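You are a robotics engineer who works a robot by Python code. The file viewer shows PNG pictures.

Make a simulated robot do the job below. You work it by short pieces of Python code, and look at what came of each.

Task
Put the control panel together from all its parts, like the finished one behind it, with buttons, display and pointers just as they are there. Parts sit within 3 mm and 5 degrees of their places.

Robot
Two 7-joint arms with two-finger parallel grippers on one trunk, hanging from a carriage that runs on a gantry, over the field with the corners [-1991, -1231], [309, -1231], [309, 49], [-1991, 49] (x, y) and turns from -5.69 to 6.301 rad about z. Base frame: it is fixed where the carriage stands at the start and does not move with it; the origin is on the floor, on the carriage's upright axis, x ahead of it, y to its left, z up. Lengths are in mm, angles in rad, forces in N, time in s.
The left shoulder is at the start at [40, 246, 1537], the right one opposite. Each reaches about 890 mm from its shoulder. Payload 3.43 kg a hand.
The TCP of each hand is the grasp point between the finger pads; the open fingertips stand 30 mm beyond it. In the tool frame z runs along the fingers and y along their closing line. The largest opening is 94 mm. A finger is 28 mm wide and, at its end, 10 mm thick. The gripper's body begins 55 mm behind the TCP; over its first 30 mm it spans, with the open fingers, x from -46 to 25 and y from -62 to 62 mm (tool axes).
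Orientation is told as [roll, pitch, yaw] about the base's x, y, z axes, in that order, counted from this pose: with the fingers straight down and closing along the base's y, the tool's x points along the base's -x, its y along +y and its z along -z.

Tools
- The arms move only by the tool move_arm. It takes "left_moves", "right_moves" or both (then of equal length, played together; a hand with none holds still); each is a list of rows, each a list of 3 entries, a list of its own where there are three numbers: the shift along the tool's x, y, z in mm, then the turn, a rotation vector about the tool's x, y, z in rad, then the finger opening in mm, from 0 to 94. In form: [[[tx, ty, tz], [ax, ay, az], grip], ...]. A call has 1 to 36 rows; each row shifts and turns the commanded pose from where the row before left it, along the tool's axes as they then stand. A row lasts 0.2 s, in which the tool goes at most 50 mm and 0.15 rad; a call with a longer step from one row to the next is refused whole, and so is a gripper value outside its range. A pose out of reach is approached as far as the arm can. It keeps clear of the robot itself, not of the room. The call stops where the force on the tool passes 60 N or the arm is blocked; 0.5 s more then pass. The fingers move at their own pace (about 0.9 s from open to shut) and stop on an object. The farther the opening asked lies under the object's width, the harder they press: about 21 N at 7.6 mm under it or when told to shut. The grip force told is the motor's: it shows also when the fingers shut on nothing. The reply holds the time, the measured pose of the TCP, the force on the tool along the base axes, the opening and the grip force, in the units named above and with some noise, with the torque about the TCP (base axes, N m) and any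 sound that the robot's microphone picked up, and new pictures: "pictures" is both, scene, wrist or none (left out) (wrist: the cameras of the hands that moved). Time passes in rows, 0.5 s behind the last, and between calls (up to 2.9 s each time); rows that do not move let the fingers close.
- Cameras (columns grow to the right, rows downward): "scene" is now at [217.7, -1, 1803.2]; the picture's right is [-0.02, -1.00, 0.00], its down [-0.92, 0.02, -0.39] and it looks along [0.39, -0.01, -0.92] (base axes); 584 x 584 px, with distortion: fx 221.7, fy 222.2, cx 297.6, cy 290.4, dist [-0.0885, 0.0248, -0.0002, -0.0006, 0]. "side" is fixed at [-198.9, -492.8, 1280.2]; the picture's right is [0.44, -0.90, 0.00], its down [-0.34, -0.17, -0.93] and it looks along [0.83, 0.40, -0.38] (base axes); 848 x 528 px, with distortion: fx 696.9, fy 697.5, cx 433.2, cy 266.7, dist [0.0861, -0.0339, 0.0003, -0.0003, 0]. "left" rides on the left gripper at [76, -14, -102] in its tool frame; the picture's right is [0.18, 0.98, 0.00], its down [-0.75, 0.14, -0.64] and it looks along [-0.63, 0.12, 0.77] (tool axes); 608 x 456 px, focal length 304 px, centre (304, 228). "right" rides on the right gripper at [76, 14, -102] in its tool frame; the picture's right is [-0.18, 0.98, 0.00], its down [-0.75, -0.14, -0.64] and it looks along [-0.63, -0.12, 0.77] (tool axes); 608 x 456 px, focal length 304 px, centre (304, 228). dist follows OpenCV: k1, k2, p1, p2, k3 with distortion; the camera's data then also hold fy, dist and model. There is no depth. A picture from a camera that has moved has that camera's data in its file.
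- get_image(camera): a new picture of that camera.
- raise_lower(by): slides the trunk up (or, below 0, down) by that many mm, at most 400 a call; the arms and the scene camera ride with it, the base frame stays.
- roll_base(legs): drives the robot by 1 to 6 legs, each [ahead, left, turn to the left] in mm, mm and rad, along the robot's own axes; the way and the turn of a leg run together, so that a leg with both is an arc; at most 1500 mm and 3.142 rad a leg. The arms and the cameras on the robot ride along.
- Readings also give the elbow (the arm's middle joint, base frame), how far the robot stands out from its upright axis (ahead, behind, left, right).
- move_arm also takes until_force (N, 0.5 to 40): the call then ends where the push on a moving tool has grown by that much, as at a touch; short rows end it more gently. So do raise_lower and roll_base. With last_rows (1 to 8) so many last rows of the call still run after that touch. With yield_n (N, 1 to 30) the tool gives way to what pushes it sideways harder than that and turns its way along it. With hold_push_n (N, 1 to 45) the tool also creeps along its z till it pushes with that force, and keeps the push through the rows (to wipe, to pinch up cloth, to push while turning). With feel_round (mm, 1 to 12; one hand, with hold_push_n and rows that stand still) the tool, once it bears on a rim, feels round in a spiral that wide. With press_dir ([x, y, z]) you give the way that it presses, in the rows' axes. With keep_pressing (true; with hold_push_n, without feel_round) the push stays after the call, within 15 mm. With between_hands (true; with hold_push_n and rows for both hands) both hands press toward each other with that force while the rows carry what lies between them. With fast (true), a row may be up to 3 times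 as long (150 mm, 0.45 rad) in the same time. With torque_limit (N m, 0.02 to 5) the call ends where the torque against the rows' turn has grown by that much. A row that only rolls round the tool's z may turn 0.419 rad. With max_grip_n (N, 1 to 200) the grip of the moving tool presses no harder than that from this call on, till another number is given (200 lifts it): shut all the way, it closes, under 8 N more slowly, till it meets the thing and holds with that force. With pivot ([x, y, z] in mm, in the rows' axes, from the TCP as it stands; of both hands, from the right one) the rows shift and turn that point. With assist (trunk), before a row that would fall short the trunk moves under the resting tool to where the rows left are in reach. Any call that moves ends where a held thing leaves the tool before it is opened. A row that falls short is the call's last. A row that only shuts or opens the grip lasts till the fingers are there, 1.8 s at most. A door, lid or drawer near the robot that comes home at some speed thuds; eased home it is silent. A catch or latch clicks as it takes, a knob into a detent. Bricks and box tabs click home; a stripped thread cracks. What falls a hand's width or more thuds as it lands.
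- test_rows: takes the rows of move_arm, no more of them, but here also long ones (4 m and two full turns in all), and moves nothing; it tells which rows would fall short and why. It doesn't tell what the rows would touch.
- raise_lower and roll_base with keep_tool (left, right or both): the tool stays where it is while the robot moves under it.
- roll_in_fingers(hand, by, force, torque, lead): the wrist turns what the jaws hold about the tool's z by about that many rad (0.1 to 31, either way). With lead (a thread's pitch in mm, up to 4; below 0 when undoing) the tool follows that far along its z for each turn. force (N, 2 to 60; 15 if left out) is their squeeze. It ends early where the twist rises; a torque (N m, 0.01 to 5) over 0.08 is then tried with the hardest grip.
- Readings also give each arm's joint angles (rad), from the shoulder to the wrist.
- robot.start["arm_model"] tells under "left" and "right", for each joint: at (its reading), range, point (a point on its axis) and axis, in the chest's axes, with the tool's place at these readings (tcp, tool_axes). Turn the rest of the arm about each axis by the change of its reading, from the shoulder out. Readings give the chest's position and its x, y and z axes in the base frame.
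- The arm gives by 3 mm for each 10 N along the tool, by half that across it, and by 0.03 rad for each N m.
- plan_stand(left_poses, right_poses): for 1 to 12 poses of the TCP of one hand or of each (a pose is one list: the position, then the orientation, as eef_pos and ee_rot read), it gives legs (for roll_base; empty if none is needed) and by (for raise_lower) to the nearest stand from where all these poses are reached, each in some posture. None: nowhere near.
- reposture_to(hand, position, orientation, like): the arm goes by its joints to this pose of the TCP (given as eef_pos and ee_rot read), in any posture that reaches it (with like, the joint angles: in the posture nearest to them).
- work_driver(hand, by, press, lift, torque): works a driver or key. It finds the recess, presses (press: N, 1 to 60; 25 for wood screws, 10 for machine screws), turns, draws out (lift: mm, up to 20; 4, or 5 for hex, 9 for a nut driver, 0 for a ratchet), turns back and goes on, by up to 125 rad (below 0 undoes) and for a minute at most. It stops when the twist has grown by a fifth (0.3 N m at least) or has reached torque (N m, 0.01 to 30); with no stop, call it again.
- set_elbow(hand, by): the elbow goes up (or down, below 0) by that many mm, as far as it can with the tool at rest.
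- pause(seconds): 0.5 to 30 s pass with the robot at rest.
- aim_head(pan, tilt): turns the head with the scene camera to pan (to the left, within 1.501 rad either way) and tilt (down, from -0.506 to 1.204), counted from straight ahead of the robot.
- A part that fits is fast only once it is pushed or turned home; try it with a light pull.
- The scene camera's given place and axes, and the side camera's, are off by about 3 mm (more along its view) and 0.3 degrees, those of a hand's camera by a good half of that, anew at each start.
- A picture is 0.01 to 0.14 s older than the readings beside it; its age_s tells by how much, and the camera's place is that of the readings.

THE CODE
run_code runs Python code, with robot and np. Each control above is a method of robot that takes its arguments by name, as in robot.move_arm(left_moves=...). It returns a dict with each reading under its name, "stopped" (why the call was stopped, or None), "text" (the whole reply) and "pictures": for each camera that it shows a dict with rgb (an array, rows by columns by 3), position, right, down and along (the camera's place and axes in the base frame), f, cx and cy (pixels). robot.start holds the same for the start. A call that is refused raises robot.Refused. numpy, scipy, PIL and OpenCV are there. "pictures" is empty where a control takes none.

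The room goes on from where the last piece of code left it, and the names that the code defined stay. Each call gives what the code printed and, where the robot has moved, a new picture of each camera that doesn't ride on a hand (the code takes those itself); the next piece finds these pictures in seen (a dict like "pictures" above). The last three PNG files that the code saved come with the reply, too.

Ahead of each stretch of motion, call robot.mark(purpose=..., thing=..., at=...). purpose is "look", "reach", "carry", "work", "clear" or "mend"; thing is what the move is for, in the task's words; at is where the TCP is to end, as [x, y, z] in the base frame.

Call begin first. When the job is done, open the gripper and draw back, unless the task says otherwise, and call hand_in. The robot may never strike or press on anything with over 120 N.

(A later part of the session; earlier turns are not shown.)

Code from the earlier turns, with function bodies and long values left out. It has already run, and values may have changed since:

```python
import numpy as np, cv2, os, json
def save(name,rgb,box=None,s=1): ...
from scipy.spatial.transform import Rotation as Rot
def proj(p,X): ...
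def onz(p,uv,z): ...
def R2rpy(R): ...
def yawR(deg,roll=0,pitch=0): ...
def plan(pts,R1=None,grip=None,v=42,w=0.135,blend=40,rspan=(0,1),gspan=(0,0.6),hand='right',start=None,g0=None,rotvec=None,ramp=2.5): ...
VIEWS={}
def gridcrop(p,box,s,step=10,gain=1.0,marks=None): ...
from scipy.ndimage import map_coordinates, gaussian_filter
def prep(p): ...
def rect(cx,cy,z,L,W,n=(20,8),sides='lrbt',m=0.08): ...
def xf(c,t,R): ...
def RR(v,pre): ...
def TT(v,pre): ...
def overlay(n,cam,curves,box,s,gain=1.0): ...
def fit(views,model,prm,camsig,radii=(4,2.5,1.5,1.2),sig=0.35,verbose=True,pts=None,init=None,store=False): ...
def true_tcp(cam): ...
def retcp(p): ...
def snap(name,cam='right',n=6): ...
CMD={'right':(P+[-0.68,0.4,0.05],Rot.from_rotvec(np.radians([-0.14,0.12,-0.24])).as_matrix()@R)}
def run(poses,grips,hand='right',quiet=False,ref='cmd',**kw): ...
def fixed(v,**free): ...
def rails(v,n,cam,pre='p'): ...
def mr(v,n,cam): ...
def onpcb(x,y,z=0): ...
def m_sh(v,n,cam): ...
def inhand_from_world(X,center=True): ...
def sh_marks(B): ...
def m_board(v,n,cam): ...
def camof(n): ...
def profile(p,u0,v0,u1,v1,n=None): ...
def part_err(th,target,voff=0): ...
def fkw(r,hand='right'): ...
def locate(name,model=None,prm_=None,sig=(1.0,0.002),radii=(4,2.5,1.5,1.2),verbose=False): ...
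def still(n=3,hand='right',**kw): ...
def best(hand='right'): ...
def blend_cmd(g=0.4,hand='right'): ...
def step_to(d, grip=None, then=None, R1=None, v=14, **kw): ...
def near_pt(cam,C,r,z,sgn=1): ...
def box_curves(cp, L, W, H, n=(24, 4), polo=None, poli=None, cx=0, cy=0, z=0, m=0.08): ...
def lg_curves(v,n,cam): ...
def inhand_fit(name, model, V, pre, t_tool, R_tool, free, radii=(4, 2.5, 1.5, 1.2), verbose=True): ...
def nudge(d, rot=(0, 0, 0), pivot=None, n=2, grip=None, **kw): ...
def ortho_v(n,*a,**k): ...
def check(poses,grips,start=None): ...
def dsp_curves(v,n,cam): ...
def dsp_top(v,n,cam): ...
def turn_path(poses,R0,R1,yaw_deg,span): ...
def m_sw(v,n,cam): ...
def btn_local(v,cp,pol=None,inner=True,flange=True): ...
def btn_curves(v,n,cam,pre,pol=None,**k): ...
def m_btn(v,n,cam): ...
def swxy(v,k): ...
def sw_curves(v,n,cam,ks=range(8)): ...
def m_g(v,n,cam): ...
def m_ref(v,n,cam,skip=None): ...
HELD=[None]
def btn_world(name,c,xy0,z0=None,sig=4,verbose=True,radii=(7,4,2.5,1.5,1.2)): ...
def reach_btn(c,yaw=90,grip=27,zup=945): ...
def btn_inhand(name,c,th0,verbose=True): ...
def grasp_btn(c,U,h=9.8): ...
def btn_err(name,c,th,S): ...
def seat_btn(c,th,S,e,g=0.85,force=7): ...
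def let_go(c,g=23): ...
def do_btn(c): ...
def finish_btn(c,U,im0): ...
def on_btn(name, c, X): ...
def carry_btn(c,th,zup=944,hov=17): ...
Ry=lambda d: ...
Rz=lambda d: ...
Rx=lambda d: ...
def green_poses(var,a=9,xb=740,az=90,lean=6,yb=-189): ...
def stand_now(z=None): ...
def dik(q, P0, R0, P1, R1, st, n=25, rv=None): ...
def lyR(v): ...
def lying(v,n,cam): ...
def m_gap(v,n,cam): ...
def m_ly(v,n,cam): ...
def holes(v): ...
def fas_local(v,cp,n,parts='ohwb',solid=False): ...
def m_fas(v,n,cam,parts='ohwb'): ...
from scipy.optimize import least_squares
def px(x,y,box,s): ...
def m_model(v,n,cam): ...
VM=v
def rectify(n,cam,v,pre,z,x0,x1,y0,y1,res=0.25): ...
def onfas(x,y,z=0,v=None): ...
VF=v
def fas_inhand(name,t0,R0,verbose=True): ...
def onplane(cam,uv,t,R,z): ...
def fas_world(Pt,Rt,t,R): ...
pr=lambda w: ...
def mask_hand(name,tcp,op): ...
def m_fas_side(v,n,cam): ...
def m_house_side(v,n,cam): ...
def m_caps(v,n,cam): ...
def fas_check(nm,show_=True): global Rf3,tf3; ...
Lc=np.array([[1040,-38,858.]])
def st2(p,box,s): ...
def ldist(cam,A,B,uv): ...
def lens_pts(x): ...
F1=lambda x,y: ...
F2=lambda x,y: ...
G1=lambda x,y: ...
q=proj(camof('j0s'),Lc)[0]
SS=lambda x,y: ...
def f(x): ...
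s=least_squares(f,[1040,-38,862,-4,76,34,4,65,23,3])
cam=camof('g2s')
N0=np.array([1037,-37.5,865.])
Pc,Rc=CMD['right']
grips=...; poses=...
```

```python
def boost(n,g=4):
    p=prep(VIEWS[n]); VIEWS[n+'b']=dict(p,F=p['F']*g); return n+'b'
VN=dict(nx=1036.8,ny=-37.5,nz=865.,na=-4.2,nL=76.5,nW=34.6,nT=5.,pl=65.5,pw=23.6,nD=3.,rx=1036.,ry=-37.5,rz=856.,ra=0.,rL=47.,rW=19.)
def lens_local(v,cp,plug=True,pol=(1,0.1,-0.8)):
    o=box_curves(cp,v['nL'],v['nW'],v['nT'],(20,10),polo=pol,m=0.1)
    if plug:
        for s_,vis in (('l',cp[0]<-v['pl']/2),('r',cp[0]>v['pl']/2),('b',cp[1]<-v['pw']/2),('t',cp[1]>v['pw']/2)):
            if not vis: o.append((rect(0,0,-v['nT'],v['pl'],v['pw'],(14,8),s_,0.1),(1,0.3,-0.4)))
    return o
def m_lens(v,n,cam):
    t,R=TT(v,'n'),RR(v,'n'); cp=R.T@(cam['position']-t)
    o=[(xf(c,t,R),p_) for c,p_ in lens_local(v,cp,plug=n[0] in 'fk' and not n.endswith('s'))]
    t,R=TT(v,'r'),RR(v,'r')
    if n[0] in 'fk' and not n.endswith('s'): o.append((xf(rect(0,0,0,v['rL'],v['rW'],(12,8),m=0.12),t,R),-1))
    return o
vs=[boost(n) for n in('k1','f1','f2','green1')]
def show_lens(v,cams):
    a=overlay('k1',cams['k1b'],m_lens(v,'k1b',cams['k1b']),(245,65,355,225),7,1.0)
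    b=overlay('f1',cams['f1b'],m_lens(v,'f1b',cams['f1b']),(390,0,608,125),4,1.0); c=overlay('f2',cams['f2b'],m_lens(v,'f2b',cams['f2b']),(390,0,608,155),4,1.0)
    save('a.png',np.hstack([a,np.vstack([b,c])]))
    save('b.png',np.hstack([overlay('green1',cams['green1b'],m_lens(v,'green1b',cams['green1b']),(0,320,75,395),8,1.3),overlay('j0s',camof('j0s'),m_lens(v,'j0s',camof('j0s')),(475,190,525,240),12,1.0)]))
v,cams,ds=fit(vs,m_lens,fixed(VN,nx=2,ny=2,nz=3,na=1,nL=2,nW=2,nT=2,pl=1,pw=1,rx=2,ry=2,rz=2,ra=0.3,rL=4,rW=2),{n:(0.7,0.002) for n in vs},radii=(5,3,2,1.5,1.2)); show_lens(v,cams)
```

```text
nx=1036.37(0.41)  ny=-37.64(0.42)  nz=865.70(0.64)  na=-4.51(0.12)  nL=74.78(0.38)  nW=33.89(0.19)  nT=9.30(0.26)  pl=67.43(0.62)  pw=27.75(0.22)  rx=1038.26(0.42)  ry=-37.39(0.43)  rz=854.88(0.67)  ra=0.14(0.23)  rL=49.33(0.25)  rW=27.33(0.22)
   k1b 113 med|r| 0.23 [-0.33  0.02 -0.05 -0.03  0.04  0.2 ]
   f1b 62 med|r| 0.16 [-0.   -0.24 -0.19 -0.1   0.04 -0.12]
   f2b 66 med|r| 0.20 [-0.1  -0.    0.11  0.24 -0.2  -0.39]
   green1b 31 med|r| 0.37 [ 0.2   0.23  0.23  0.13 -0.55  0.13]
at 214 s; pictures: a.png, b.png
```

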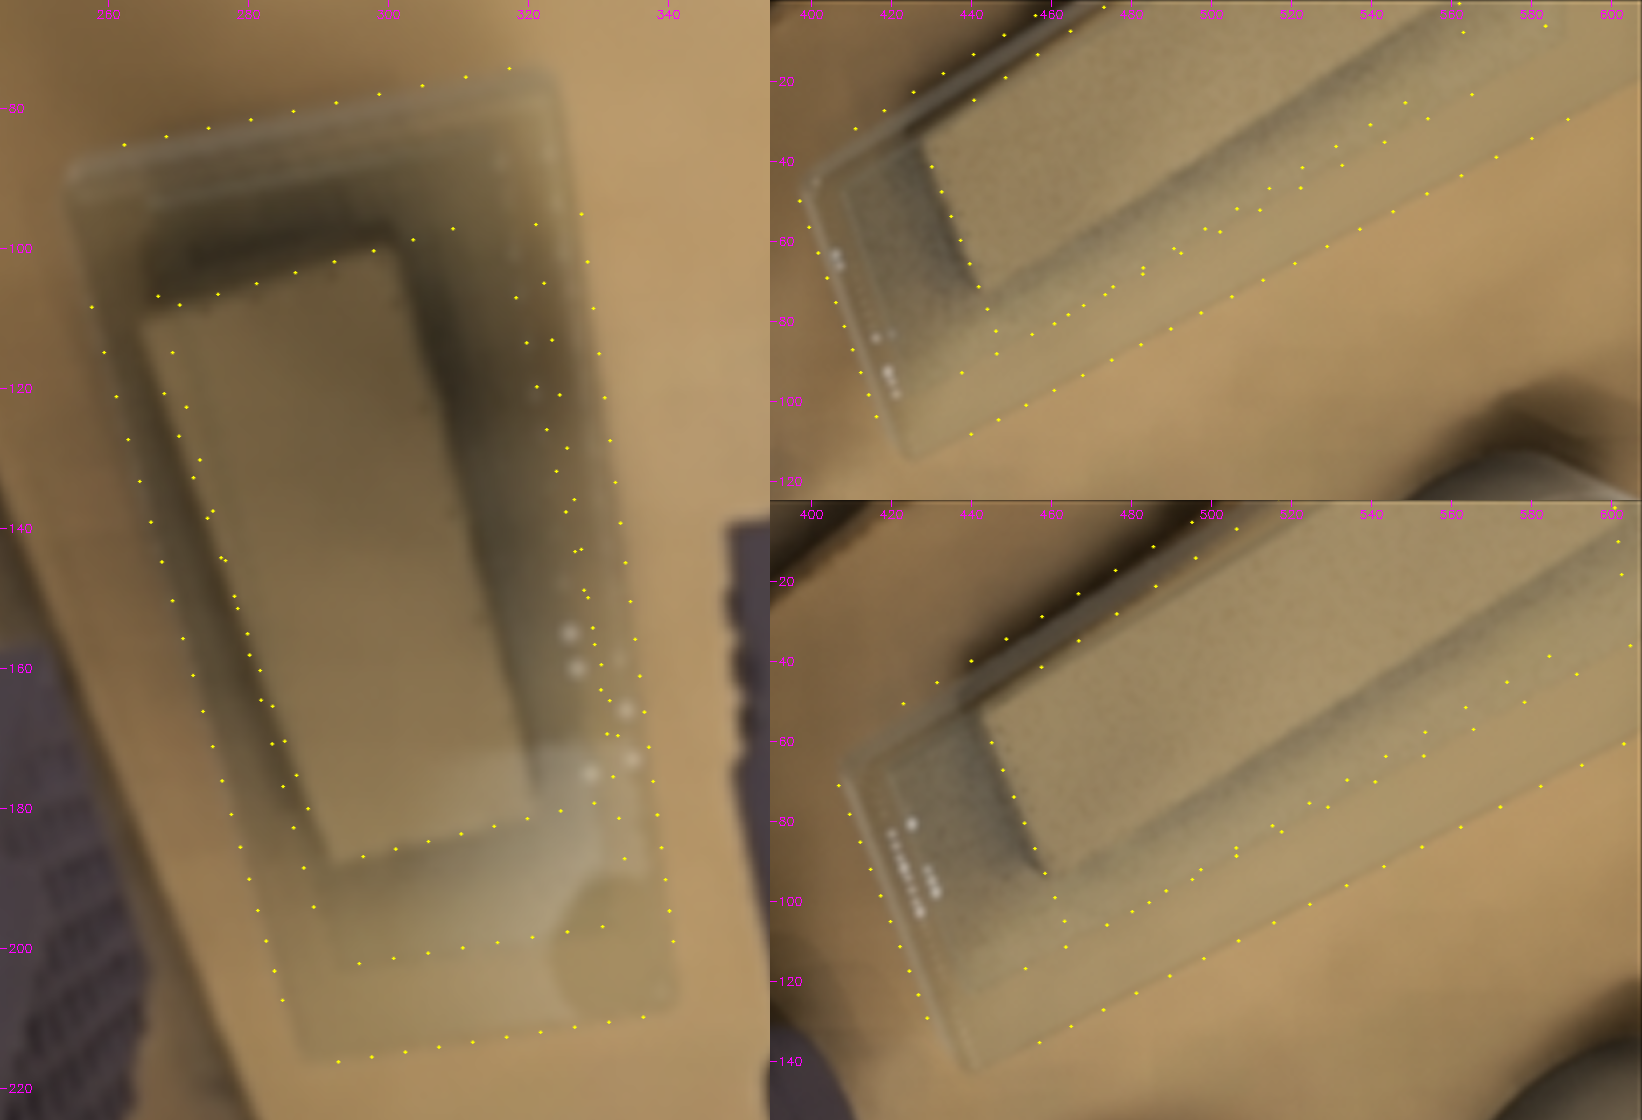

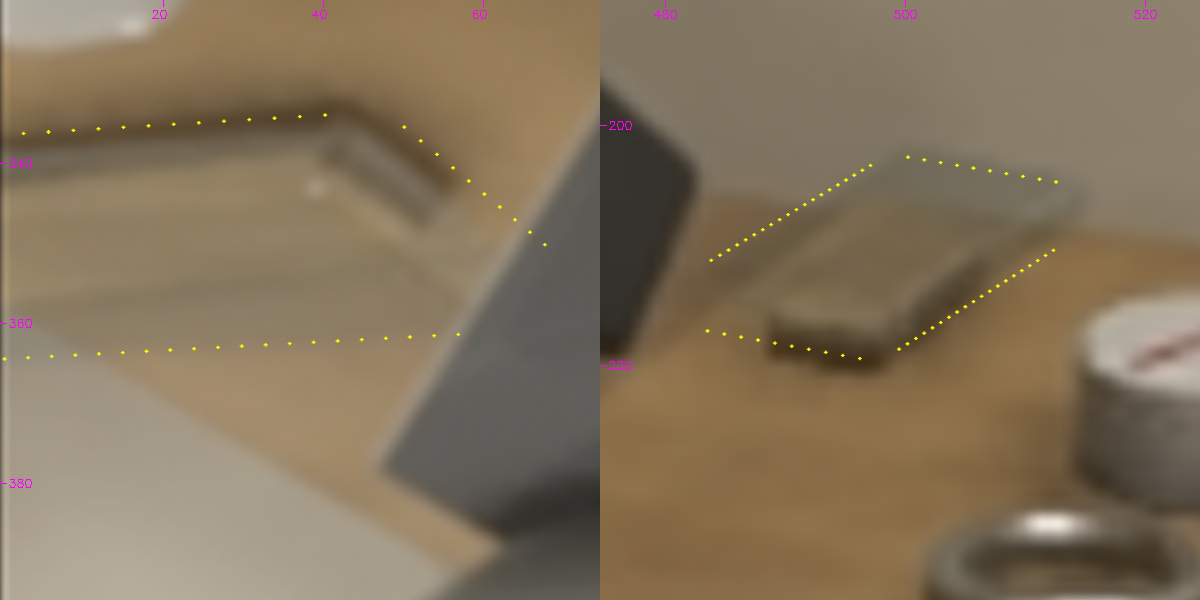

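```python
def ratio(n,lo=None,hi=None):
    p=VIEWS[n]; x=gaussian_filter(p['rgb'].astype(float),(0.5,0.5,0))+3; return np.log(x[...,1]/x[...,0])
def showr(a,box,s,marks=None):
    x0,y0,x1,y1=box; lo,hi=np.percentile(a[y0:y1,x0:x1],(2,90)); g=np.clip((a-lo)/(hi-lo)*220,0,255).astype(np.uint8)
    return gridcrop(np.dstack([g]*3),box,s,step=10,marks=marks)
save('a.png',np.hstack([showr(ratio('k1'),(245,65,355,225),7),np.vstack([showr(ratio('f1'),(390,0,608,125),4),showr(ratio('f2'),(390,0,608,155),4)])]))
save('b.png',np.hstack([showr(ratio('green1'),(0,320,75,395),8),showr(ratio('j0s'),(475,190,525,240),12)]))
lum=lambda n:VIEWS[n]['rgb'].astype(float).mean(-1)
save('c.png',np.hstack([showr(lum('h1s'),(195,170,270,230),11),showr(ratio('h1s'),(195,170,270,230),11)]))
```

```text
at 214 s; pictures: a.png, b.png, c.png
```

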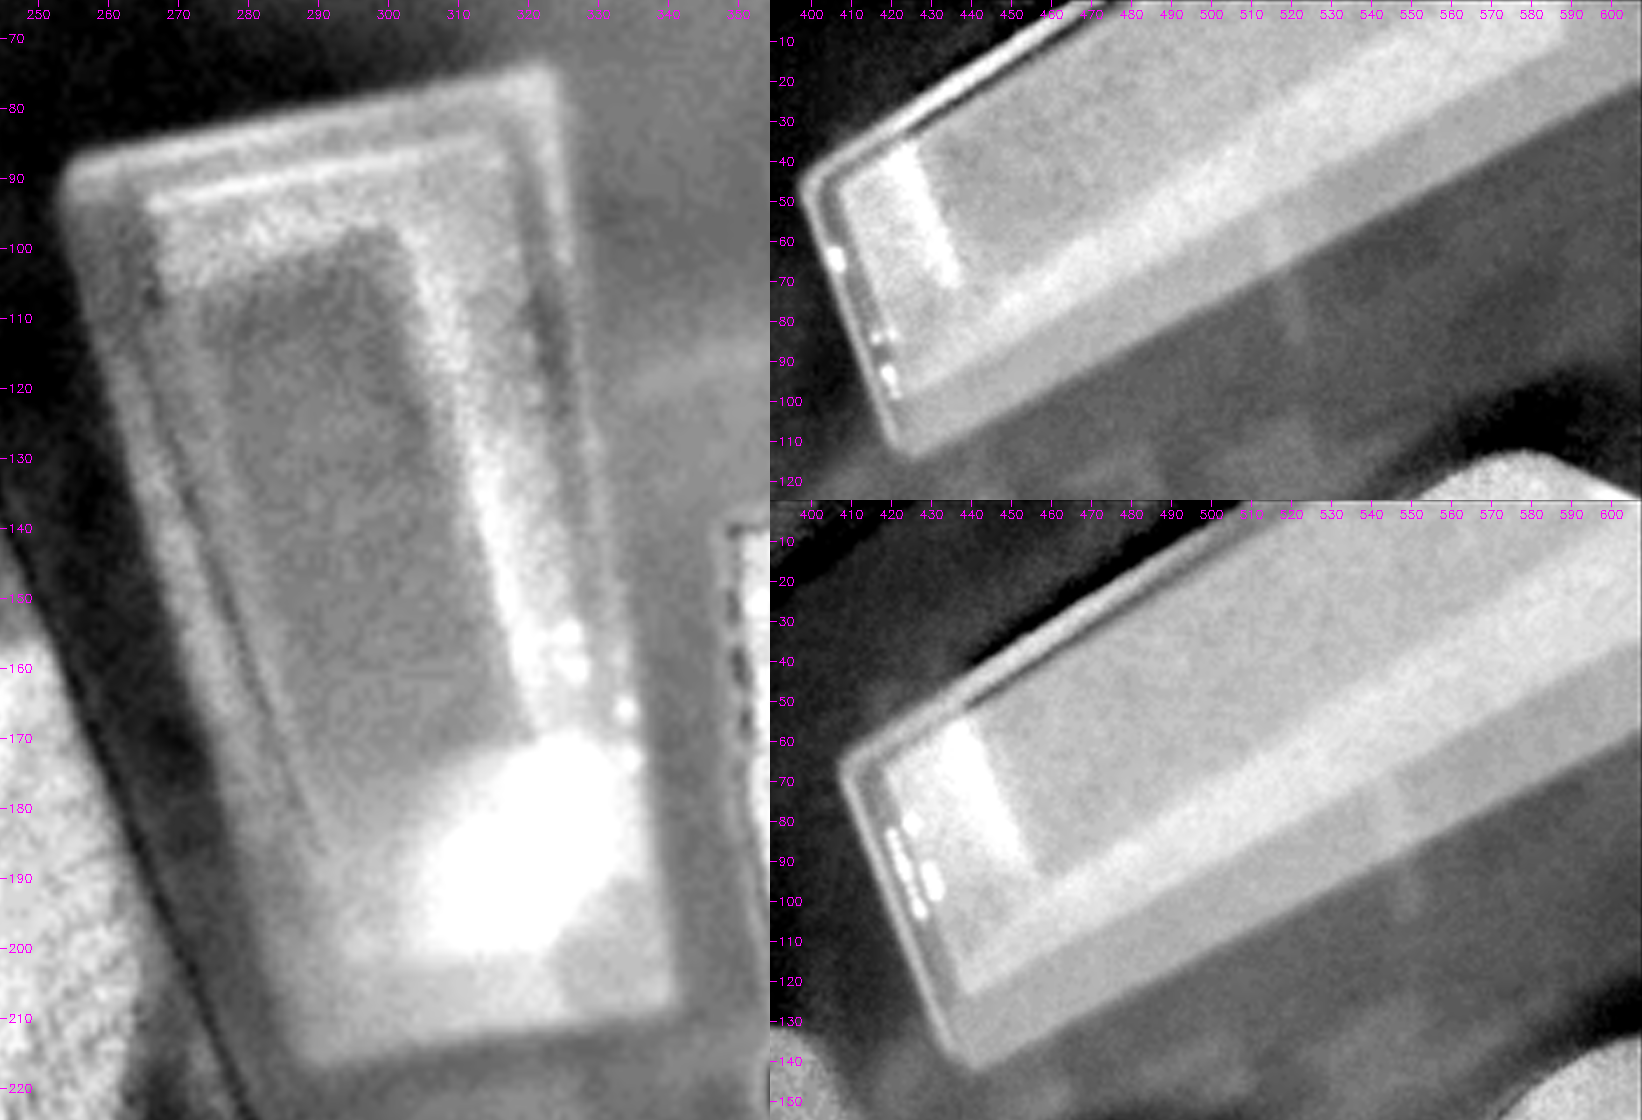

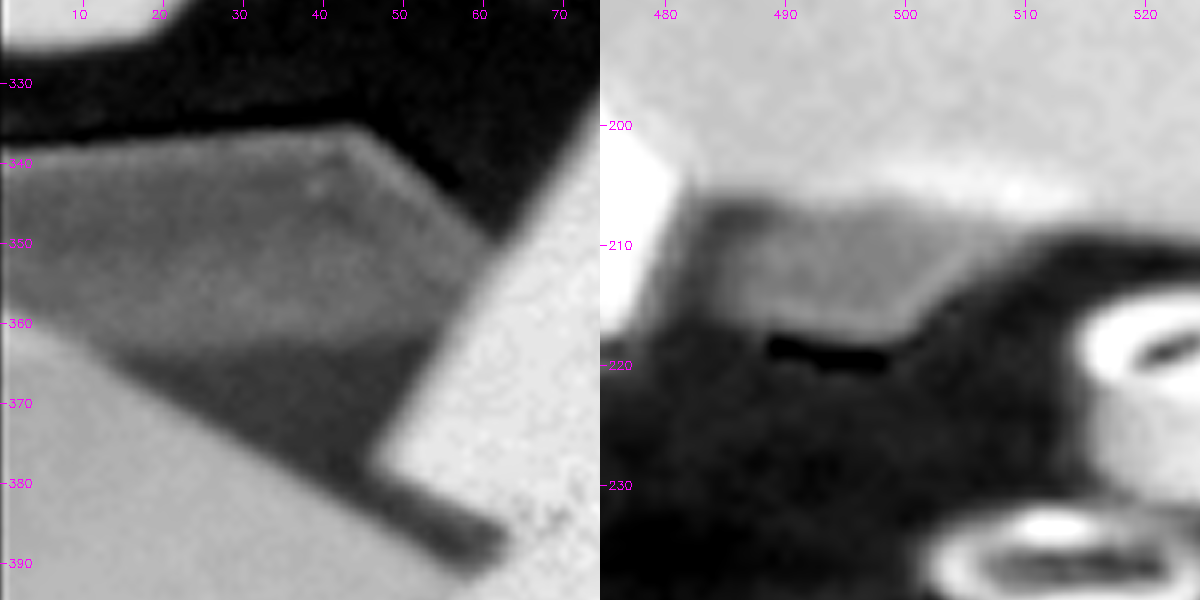

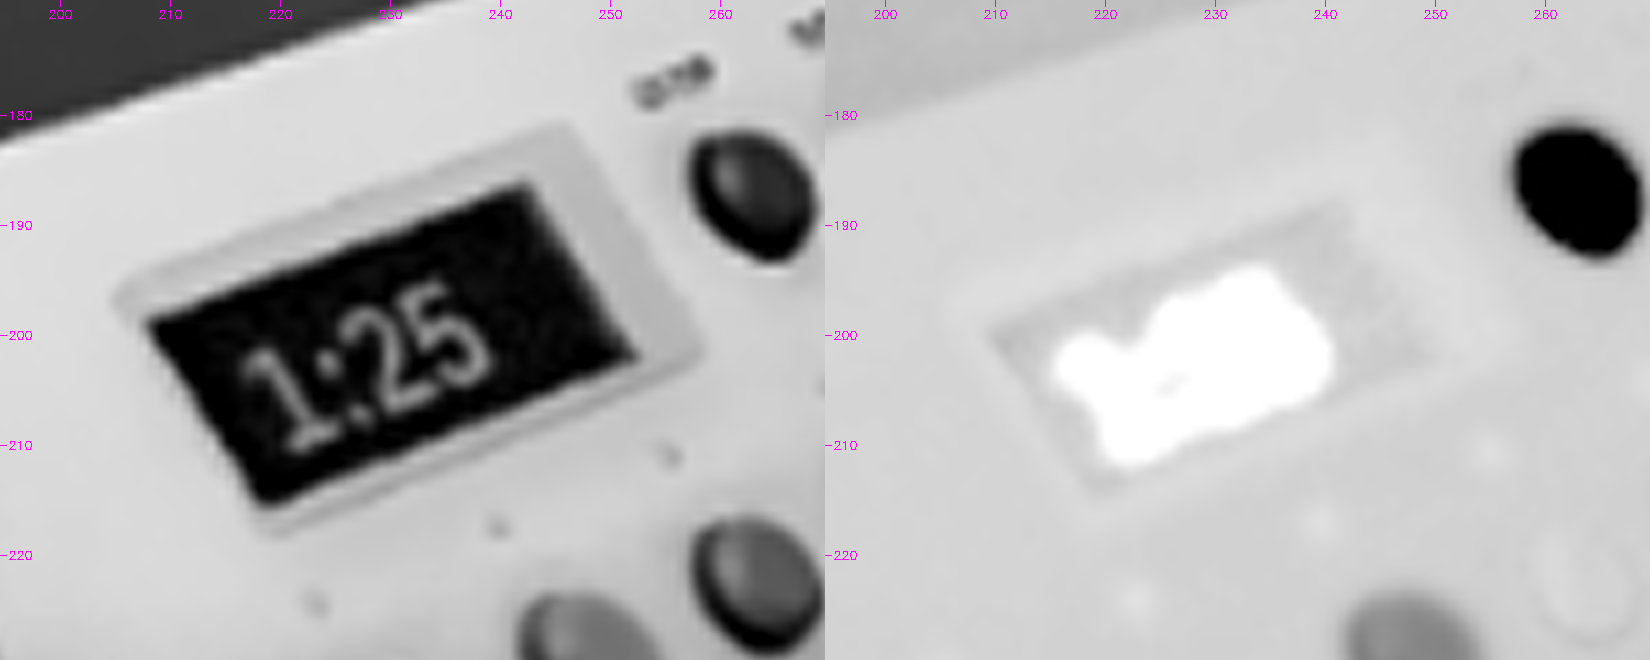

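```python
def tint(n,g=400):
    p=prep(VIEWS[n]); a=(ratio(n)*g).astype(np.float32); q=dict(p,F=np.dstack([a]*3)); VIEWS[n+'r']=q; return n+'r'
def lens_local(v,cp,plug=True):
    o=box_curves(cp,v['nL'],v['nW'],v['nT'],(20,10),polo=-1,m=0.1)
    if plug:
        for s_,vis in (('l',cp[0]<-v['pl']/2),('r',cp[0]>v['pl']/2),('b',cp[1]<-v['pw']/2),('t',cp[1]>v['pw']/2)):
            if not vis: o.append((rect(0,0,-v['pT'],v['pl'],v['pw'],(14,8),s_,0.1),-1))
    return o
def m_lens(v,n,cam):
    t,R=TT(v,'n'),RR(v,'n'); cp=R.T@(cam['position']-t)
    return [(xf(c,t,R),p_) for c,p_ in lens_local(v,cp,plug=n[0] in 'fk' and not n.endswith('s'))]
vs=[tint(n) for n in('k1','f1','f2','green1')]
VN=dict(v,nT=6,pT=8,pl=66,pw=24.5)
v,cams,ds=fit(vs,m_lens,fixed(VN,nx=2,ny=2,nz=3,na=1,nL=2,nW=2,nT=2,pl=1,pw=1,pT=3),{n:(0.7,0.002) for n in vs},radii=(5,3,2,1.5,1.2)); VN=v
mk=lambda n:[proj(cams[n+'r'],c[0]) for c,_ in m_lens(v,n+'r',cams[n+'r'])]
save('a.png',np.hstack([showr(ratio('k1'),(245,65,355,225),7,mk('k1')),np.vstack([showr(ratio('f1'),(390,0,608,125),4,mk('f1')),showr(ratio('f2'),(390,0,608,155),4,mk('f2'))])]))
def m_mlens(v,n,cam):
    t,R=TT(v,'m'),RR(v,'m')
    o=[(rect(v['wx'],v['wy'],v['h1'],v['nL'],v['nW'],(20,10),'tr',0.1),1),(rect(v['wx'],v['wy'],v['h0'],v['nL'],v['nW'],(20,10),'b',0.1),1),(rect(v['wx'],v['wy'],v['h1'],v['nL'],v['nW'],(20,10),'b',0.1),-1)]
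    return [(xf(c,t,R),p_) for c,p_ in o]
n=boost('h1s',3); vm,_,_=fit([n],m_mlens,fixed(dict(VM,nL=VN['nL'],nW=VN['nW'],h0=0,h1=6),h0=3,h1=3),{},radii=(2,1.5,1,1))
save('b.png',np.hstack([showr(lum('h1s'),(195,170,270,230),11,[proj(camof('h1s'),c[0]) for c,_ in m_mlens(vm,n,None)]),showr(ratio('green1'),(0,320,60,380),11,mk('green1'))]))
```

```text
nx=1036.79(0.42)  ny=-37.66(0.43)  nz=864.91(0.70)  na=-4.48(0.14)  nL=75.23(0.46)  nW=33.80(0.22)  nT=7.07(0.35)  pl=66.10(0.73)  pw=24.70(0.43)  pT=6.90(0.51)
   k1r 61 med|r| 0.24 [-0.09 -0.47 -0.41 -0.7  -0.16  0.2 ]
   f1r 38 med|r| 0.17 [ 0.14 -0.02  0.17 -0.12  0.16  0.71]
   f2r 39 med|r| 0.20 [ 0.06  0.2   0.35 -0.06 -0.25 -0.29]
   green1r 30 med|r| 0.25 [-0.17  0.29 -0.07  0.01  0.53  0.9 ]
h0=-2.70(0.96)  h1=8.05(0.33)
   h1sb 51 med|r| 0.09
at 214 s; pictures: a.png, b.png
```

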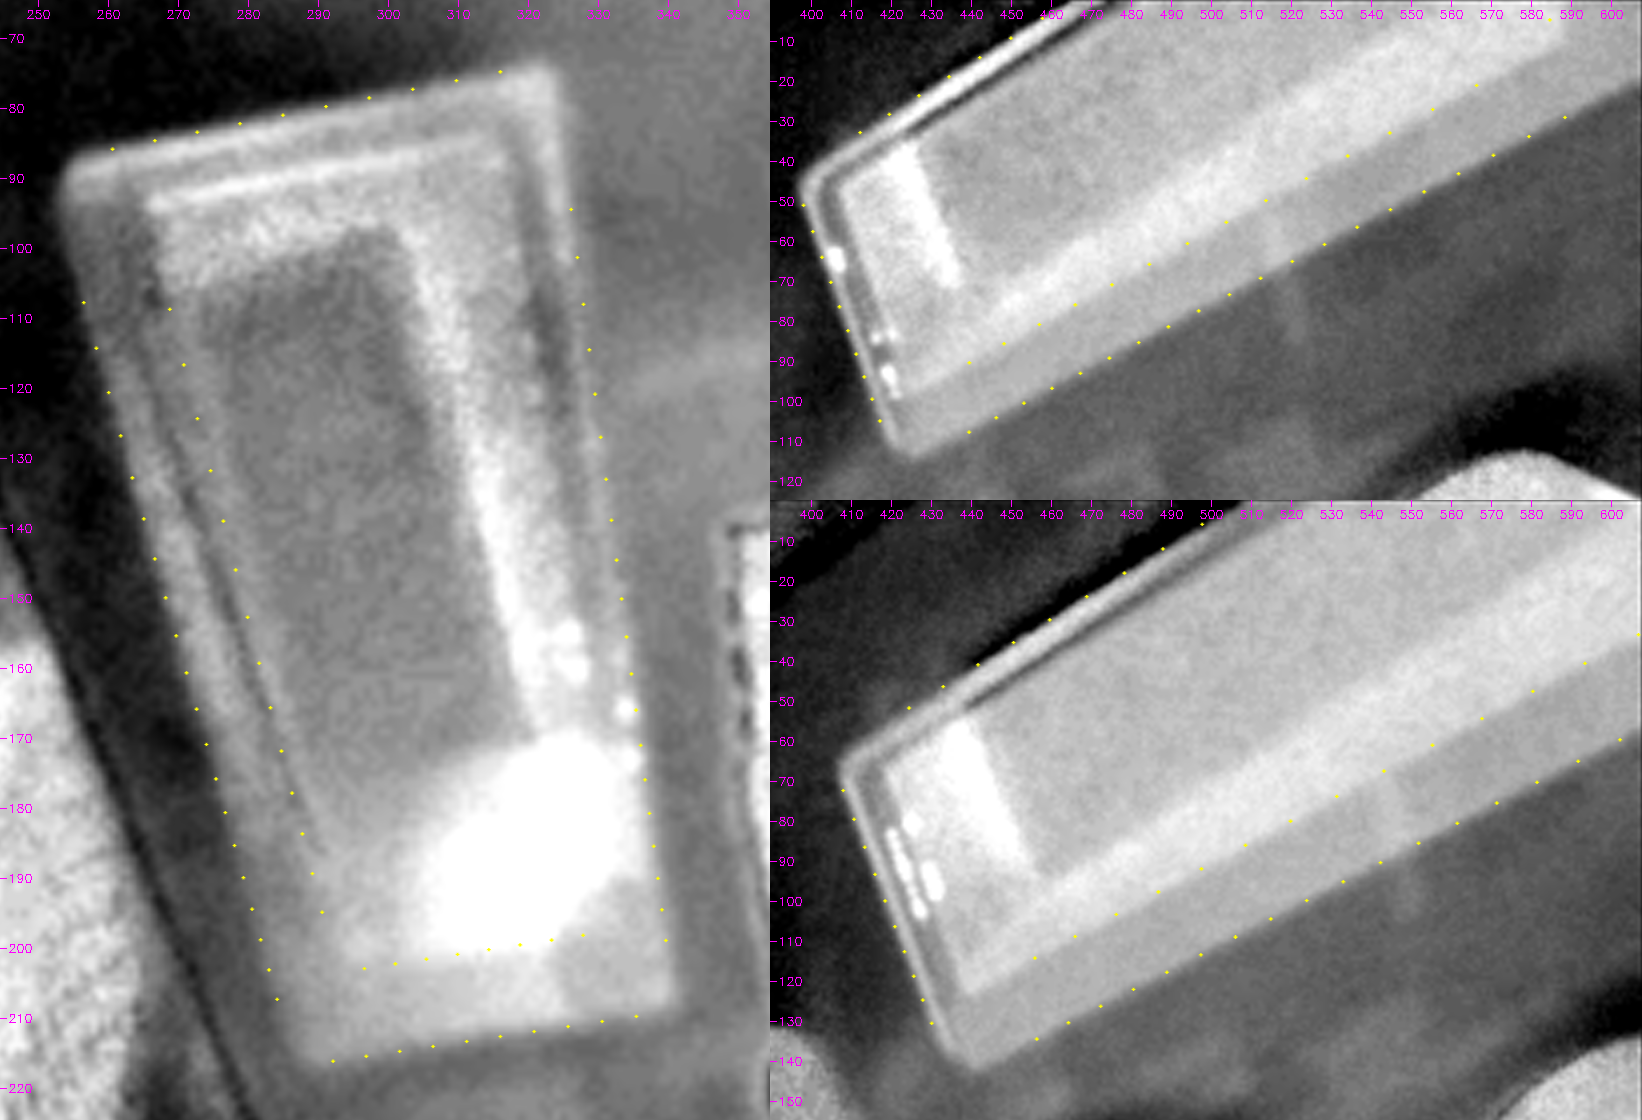

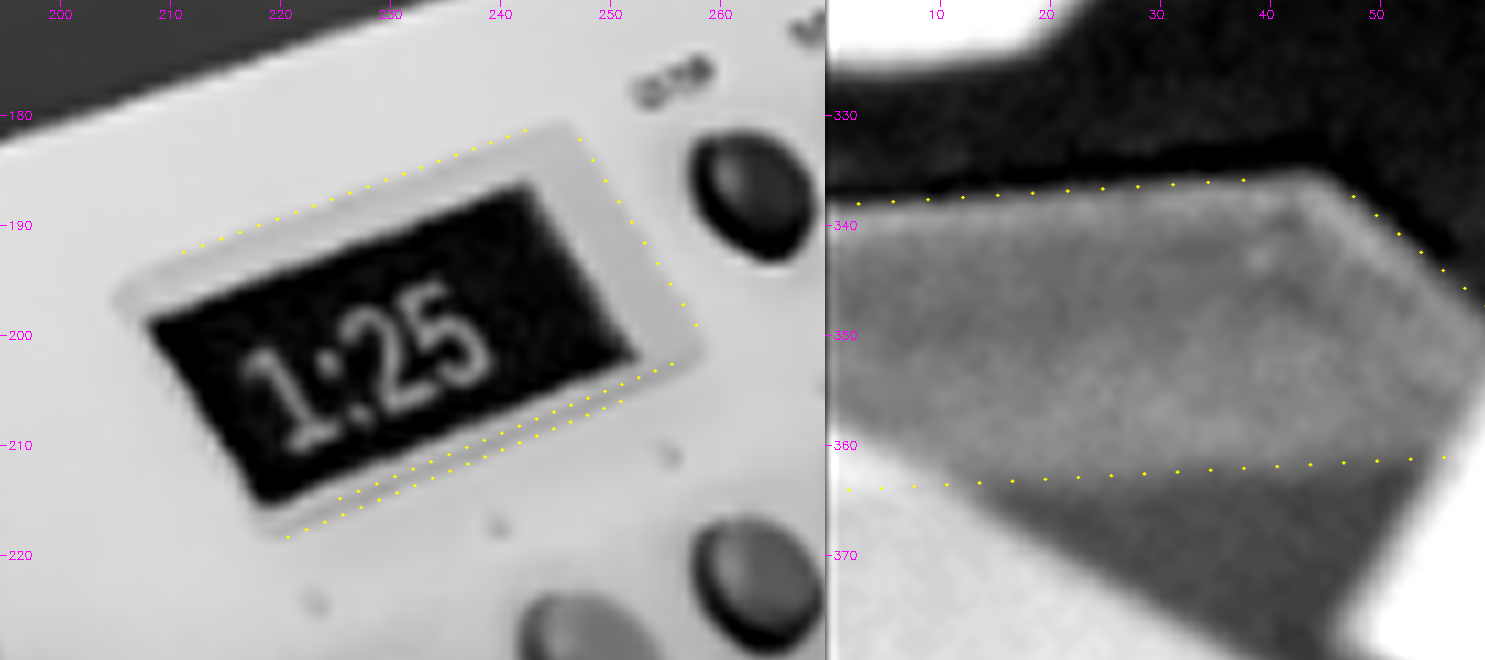

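```python
VIEWS['k1']['d']=ds['k1r']; Pt,Rt=true_tcp(cams['k1r']); T=TT(VN,'n')+[0,0,30-5.6]; d=T-Pt; print(d,np.degrees(R2rpy(Rt)))
Pc,Rc=CMD['right']; R1=yawR(180+VN['na'])@Rt.T@Rc
r=step_to(d,R1=R1,v=10)
snap('k2',n=10); n=tint('k2'); v,cams,ds=fit([n],m_lens,fixed(VN),{n:(1,0.002)}); Pt,Rt=true_tcp(cams[n]); print(RR(VN,'n').T@(Pt-TT(VN,'n')),np.degrees(R2rpy(Rt)),best()[0]-TT(VN,'n'))
save('a.png',np.hstack([gridcrop(VIEWS['k2'],(225,65,385,255),5),showr(ratio('k2'),(225,65,385,255),5,[proj(cams[n],c[0]) for c,_ in m_lens(v,n,cams[n])])]))
```

```text
[ -0.63   0.89 -23.95] [  0.21  -0.16 175.79]
t 215.1 P [1036.8  -39.7  890.6] rpy [ -0.11   0.23 175.38] F [-0.7, 0.2, -0.4] M [0.01, -0.01, 0.0] open 44.0 grip 0.1 stop None
   rows 4 to target [ 0.43 -3.09  0.55] [-0.1  -0.06 -0.15] to cmd [ 0.43 -3.09  0.55] [-0.1  -0.06 -0.15] q [0.897, 1.107, -1.778, 0.845, -0.735, 0.26, -0.302] chest z 1467.3

   k2r 61 med|r| 0.29 [-0.97  1.22 -0.63  0.42  0.62  0.01]
[-0.96 -0.86 25.11] [ -0.14   0.19 175.38] [ 0.2  -1.01 26.28]
at 215 s; pictures: scene, side, a.png
```

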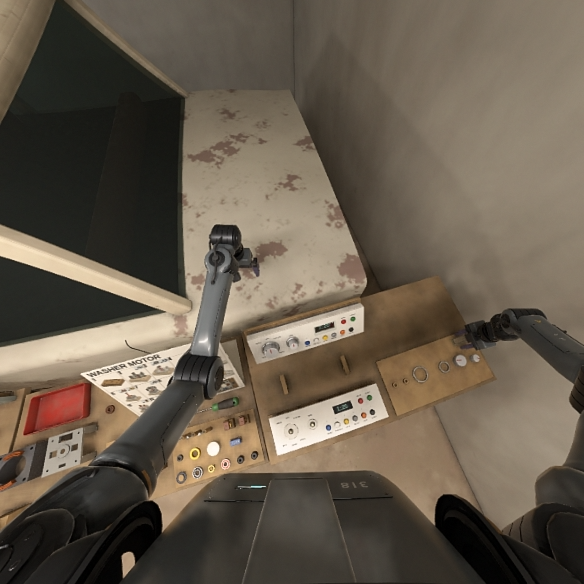

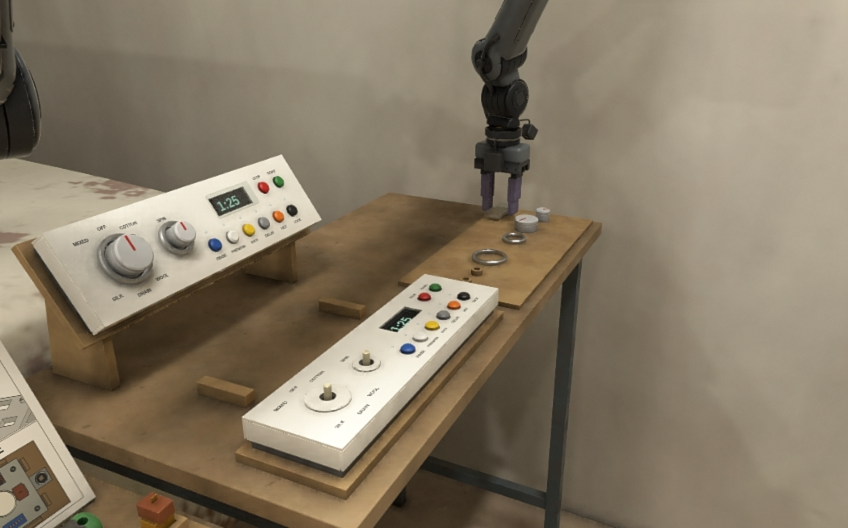

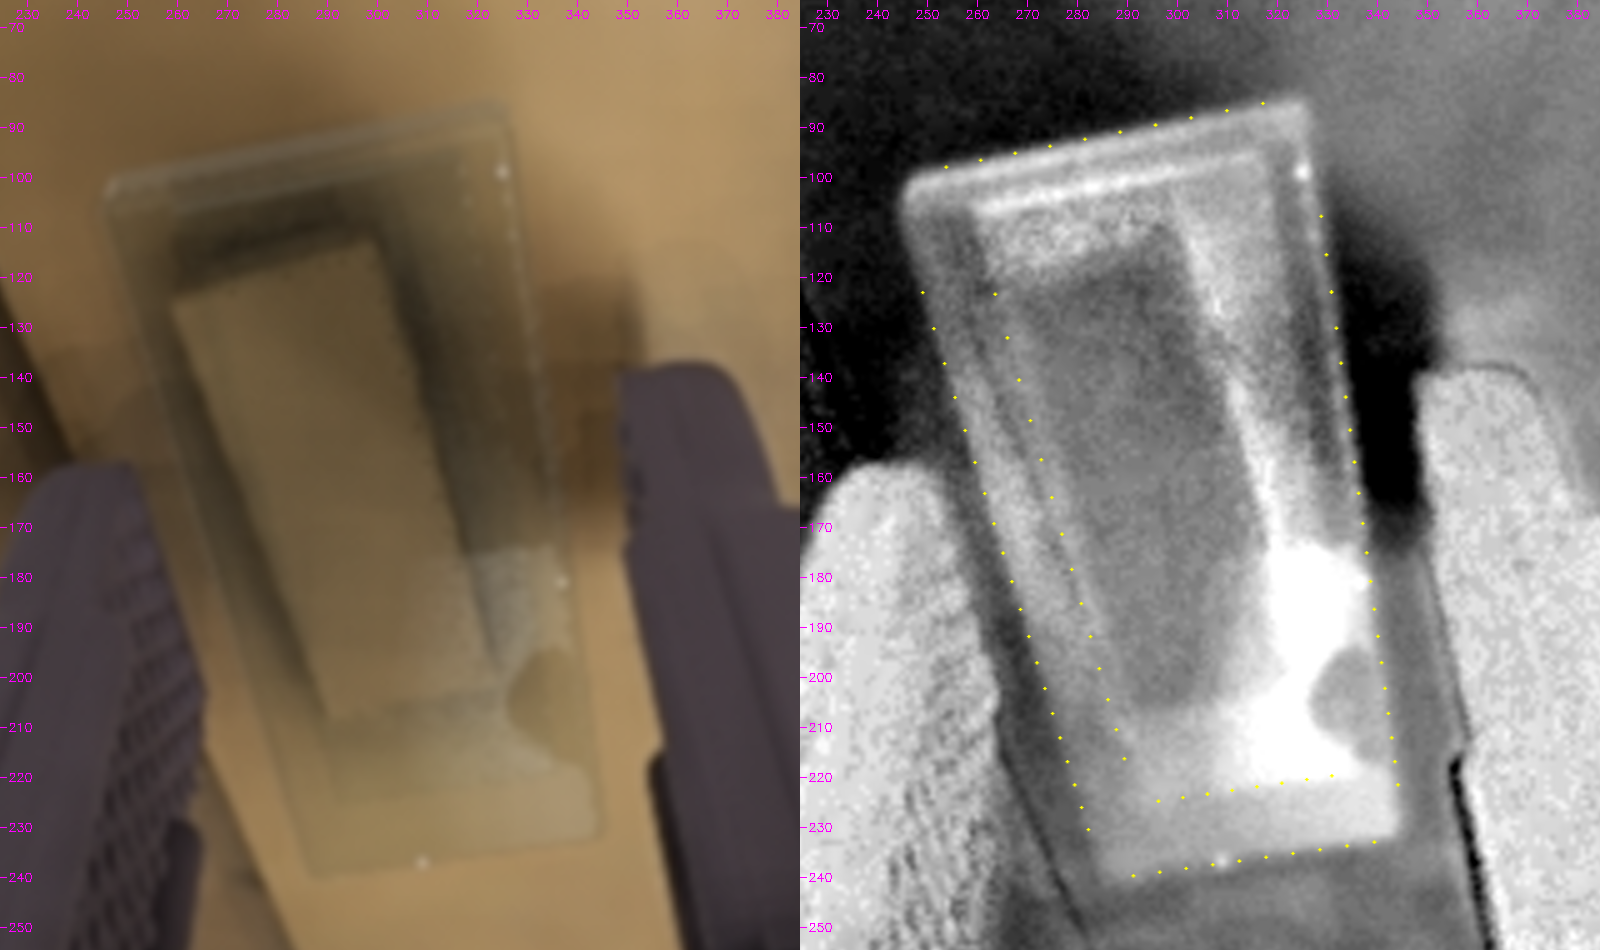

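```python
Pc,Rc=CMD['right']; P1=Pc+[0.3,0.6,-0.9]
r=run([(P1,Rc),(P1,Rc)],[44,0]); HELD[0]='lens'
snap('k3',n=10)
def lens_inhand(name,t0,R0,verbose=True,free=dict(x=2,y=0.3,z=1,rx=0.5,ry=0.5,a=1)):
    n=tint(name)
    mod=lambda v,n_,cam: m_lens(v,'k',cam)
    t,R_,v,cam=inhand_fit(n,mod,VN,'n',t0,R0,free,verbose=verbose)
    return t,R_,showr(ratio(name),(225,65,385,255),5,[proj(cam,c[0]) for c,_ in mod(v,n,cam)])
t0=Rt.T@(TT(VN,'n')-Pt); R0=Rt.T@RR(VN,'n'); t0[1]=0; t0[2]-=0.7
tn,Rn,im=lens_inhand('k3',t0,R0); print(tn,np.degrees(Rot.from_matrix(Rn@R0.T).as_rotvec()))
save('a.png',np.hstack([gridcrop(VIEWS['k3'],(225,65,385,255),5),im]))
```

```text
t 216.3 P [1036.8  -39.6  890.6] rpy [ -0.11   0.11 175.38] F [0.1, 0.1, 0.7] M [0.0, 0.01, -0.02] open 33.1 grip 20.7 stop None
   rows 2 to target [ 0.13 -3.59  1.45] [-0.09  0.05 -0.15] to cmd [ 0.13 -3.59  1.45] [-0.09  0.05 -0.15] q [0.897, 1.107, -1.778, 0.845, -0.735, 0.26, -0.302] chest z 1467.3
nx=-0.58(0.15)  ny=-0.17(0.14)  nz=-24.53(0.39)  na=-180.02(0.29)  nrx=-0.02(0.44)  nry=-0.01(0.35)
   k3r_t 33 med|r| 0.15 
[ 0.58 -0.17 24.53] [0.11 0.2  0.17]
at 216 s; pictures: scene, side, a.png
```

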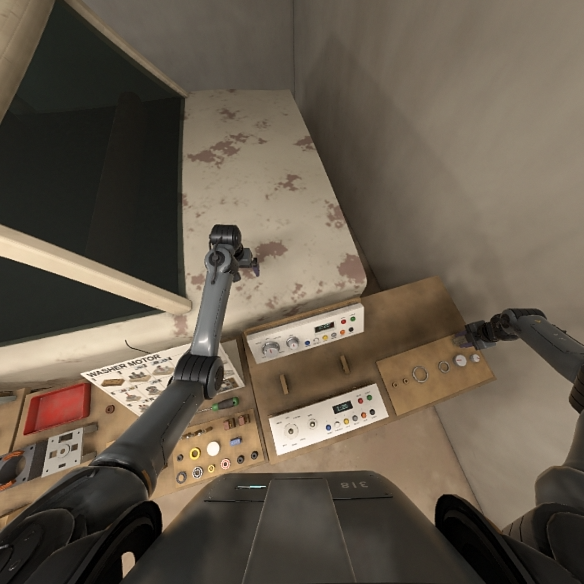

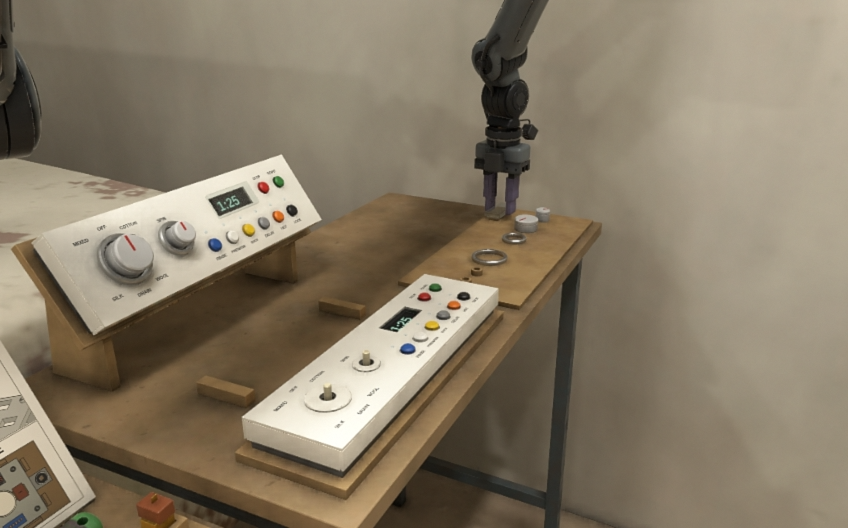

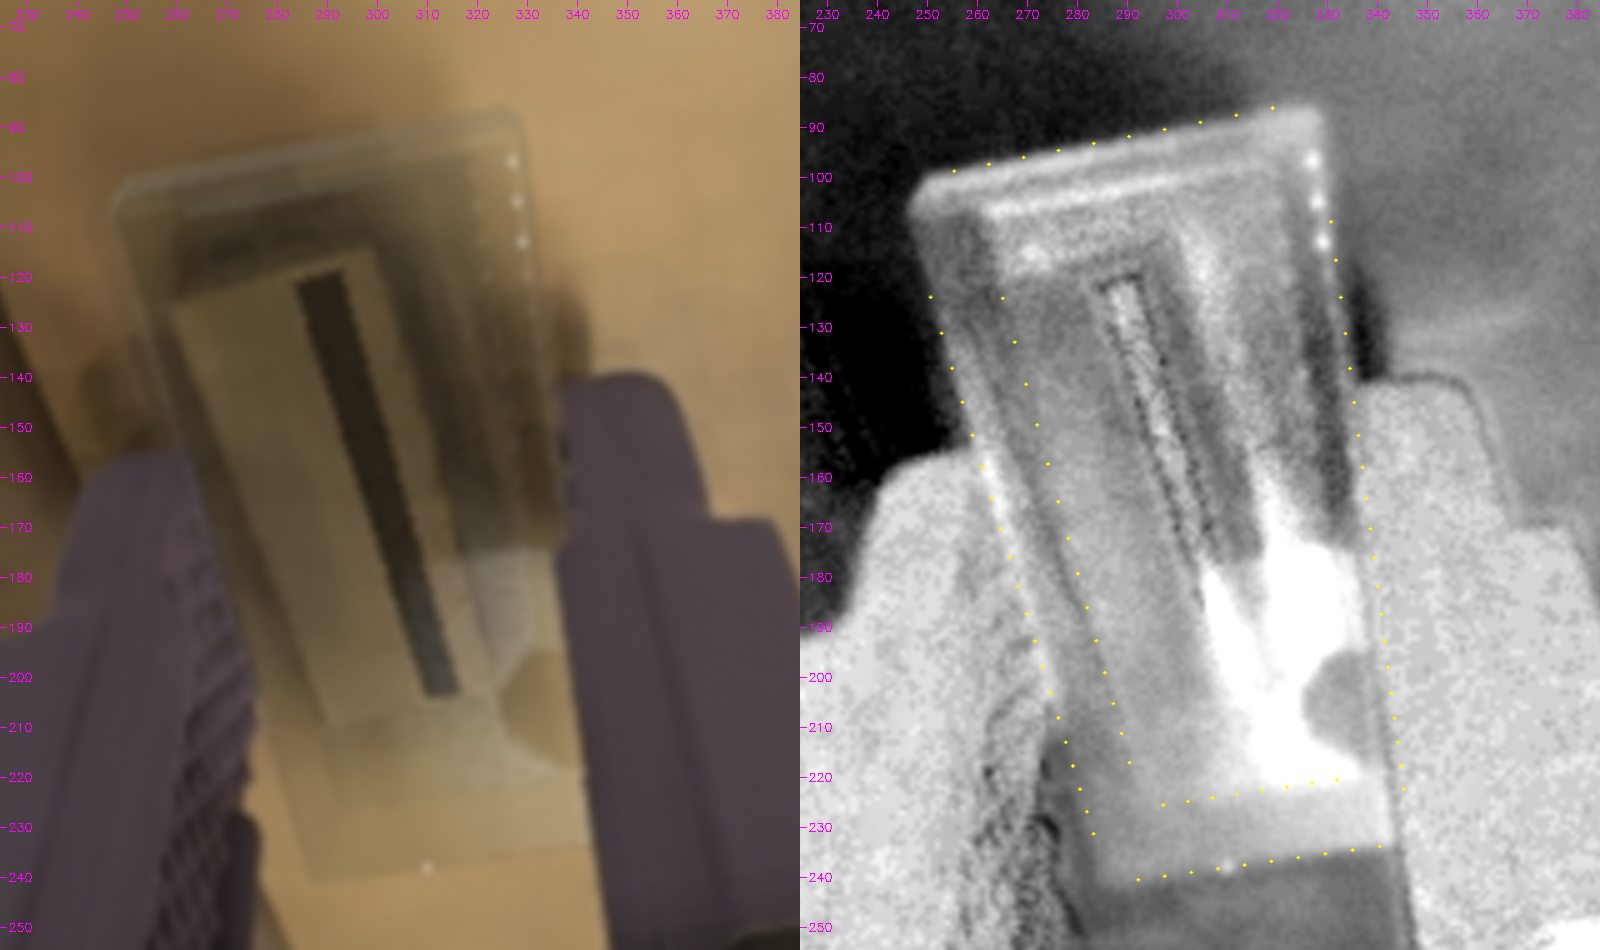

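```python
VA=dict(VF,fx=433.9,fy=-131.9,fz=888.0,frx=0,fry=0,fa=-0.05,ch2=3.7,cr2=8.2,fH2=25)
Wn=onfas(VA['wx'],VA['wy'],7.3,VA); Rtool=yawR(180); T=Wn+[0,0,9]-Rtool@tn; print(Wn,T)
blend_cmd(0.4); Pc,Rc=CMD['right']
poses,grips=plan([(Pc[0],Pc[1],945),(T[0],T[1],958),T],Rtool,0,start=CMD['right'],v=46,blend=20,rspan=(0.1,0.9),ramp=4)
if check(poses,grips):
    robot.mark(purpose='carry',thing='display window lens',at=(T-[0,0,9]).round(1).tolist())
    r=run(poses,grips); snap('k4',n=10); snap('k4s','side',n=12)
    save('a.png',VIEWS['k4']['rgb'],s=2); save('b.png',np.hstack([st2(VIEWS['k4'],(225,55,385,255),5),showr(ratio('k4'),(225,55,385,255),5)]))
```

```text
[ 489.1  -112.86  895.3 ] [ 488.52 -113.04  928.83]
18 every row is in reach
t 220.3 P [ 487.2 -112.3  928.2] rpy [ -0.06   0.06 179.79] F [0.7, -0.1, -0.5] M [-0.02, -0.03, -0.01] open 33.0 grip 20.7 stop None
   rows 18 to target [-1.32  0.74 -0.63] [ 0.06 -0.06 -0.21] to cmd [-1.32  0.74 -0.63] [ 0.06 -0.06 -0.21] q [0.745, 0.679, -1.89, 2.159, -1.148, -0.993, 1.098] chest z 1466.1
at 220 s; pictures: scene, side, a.png, b.png
```

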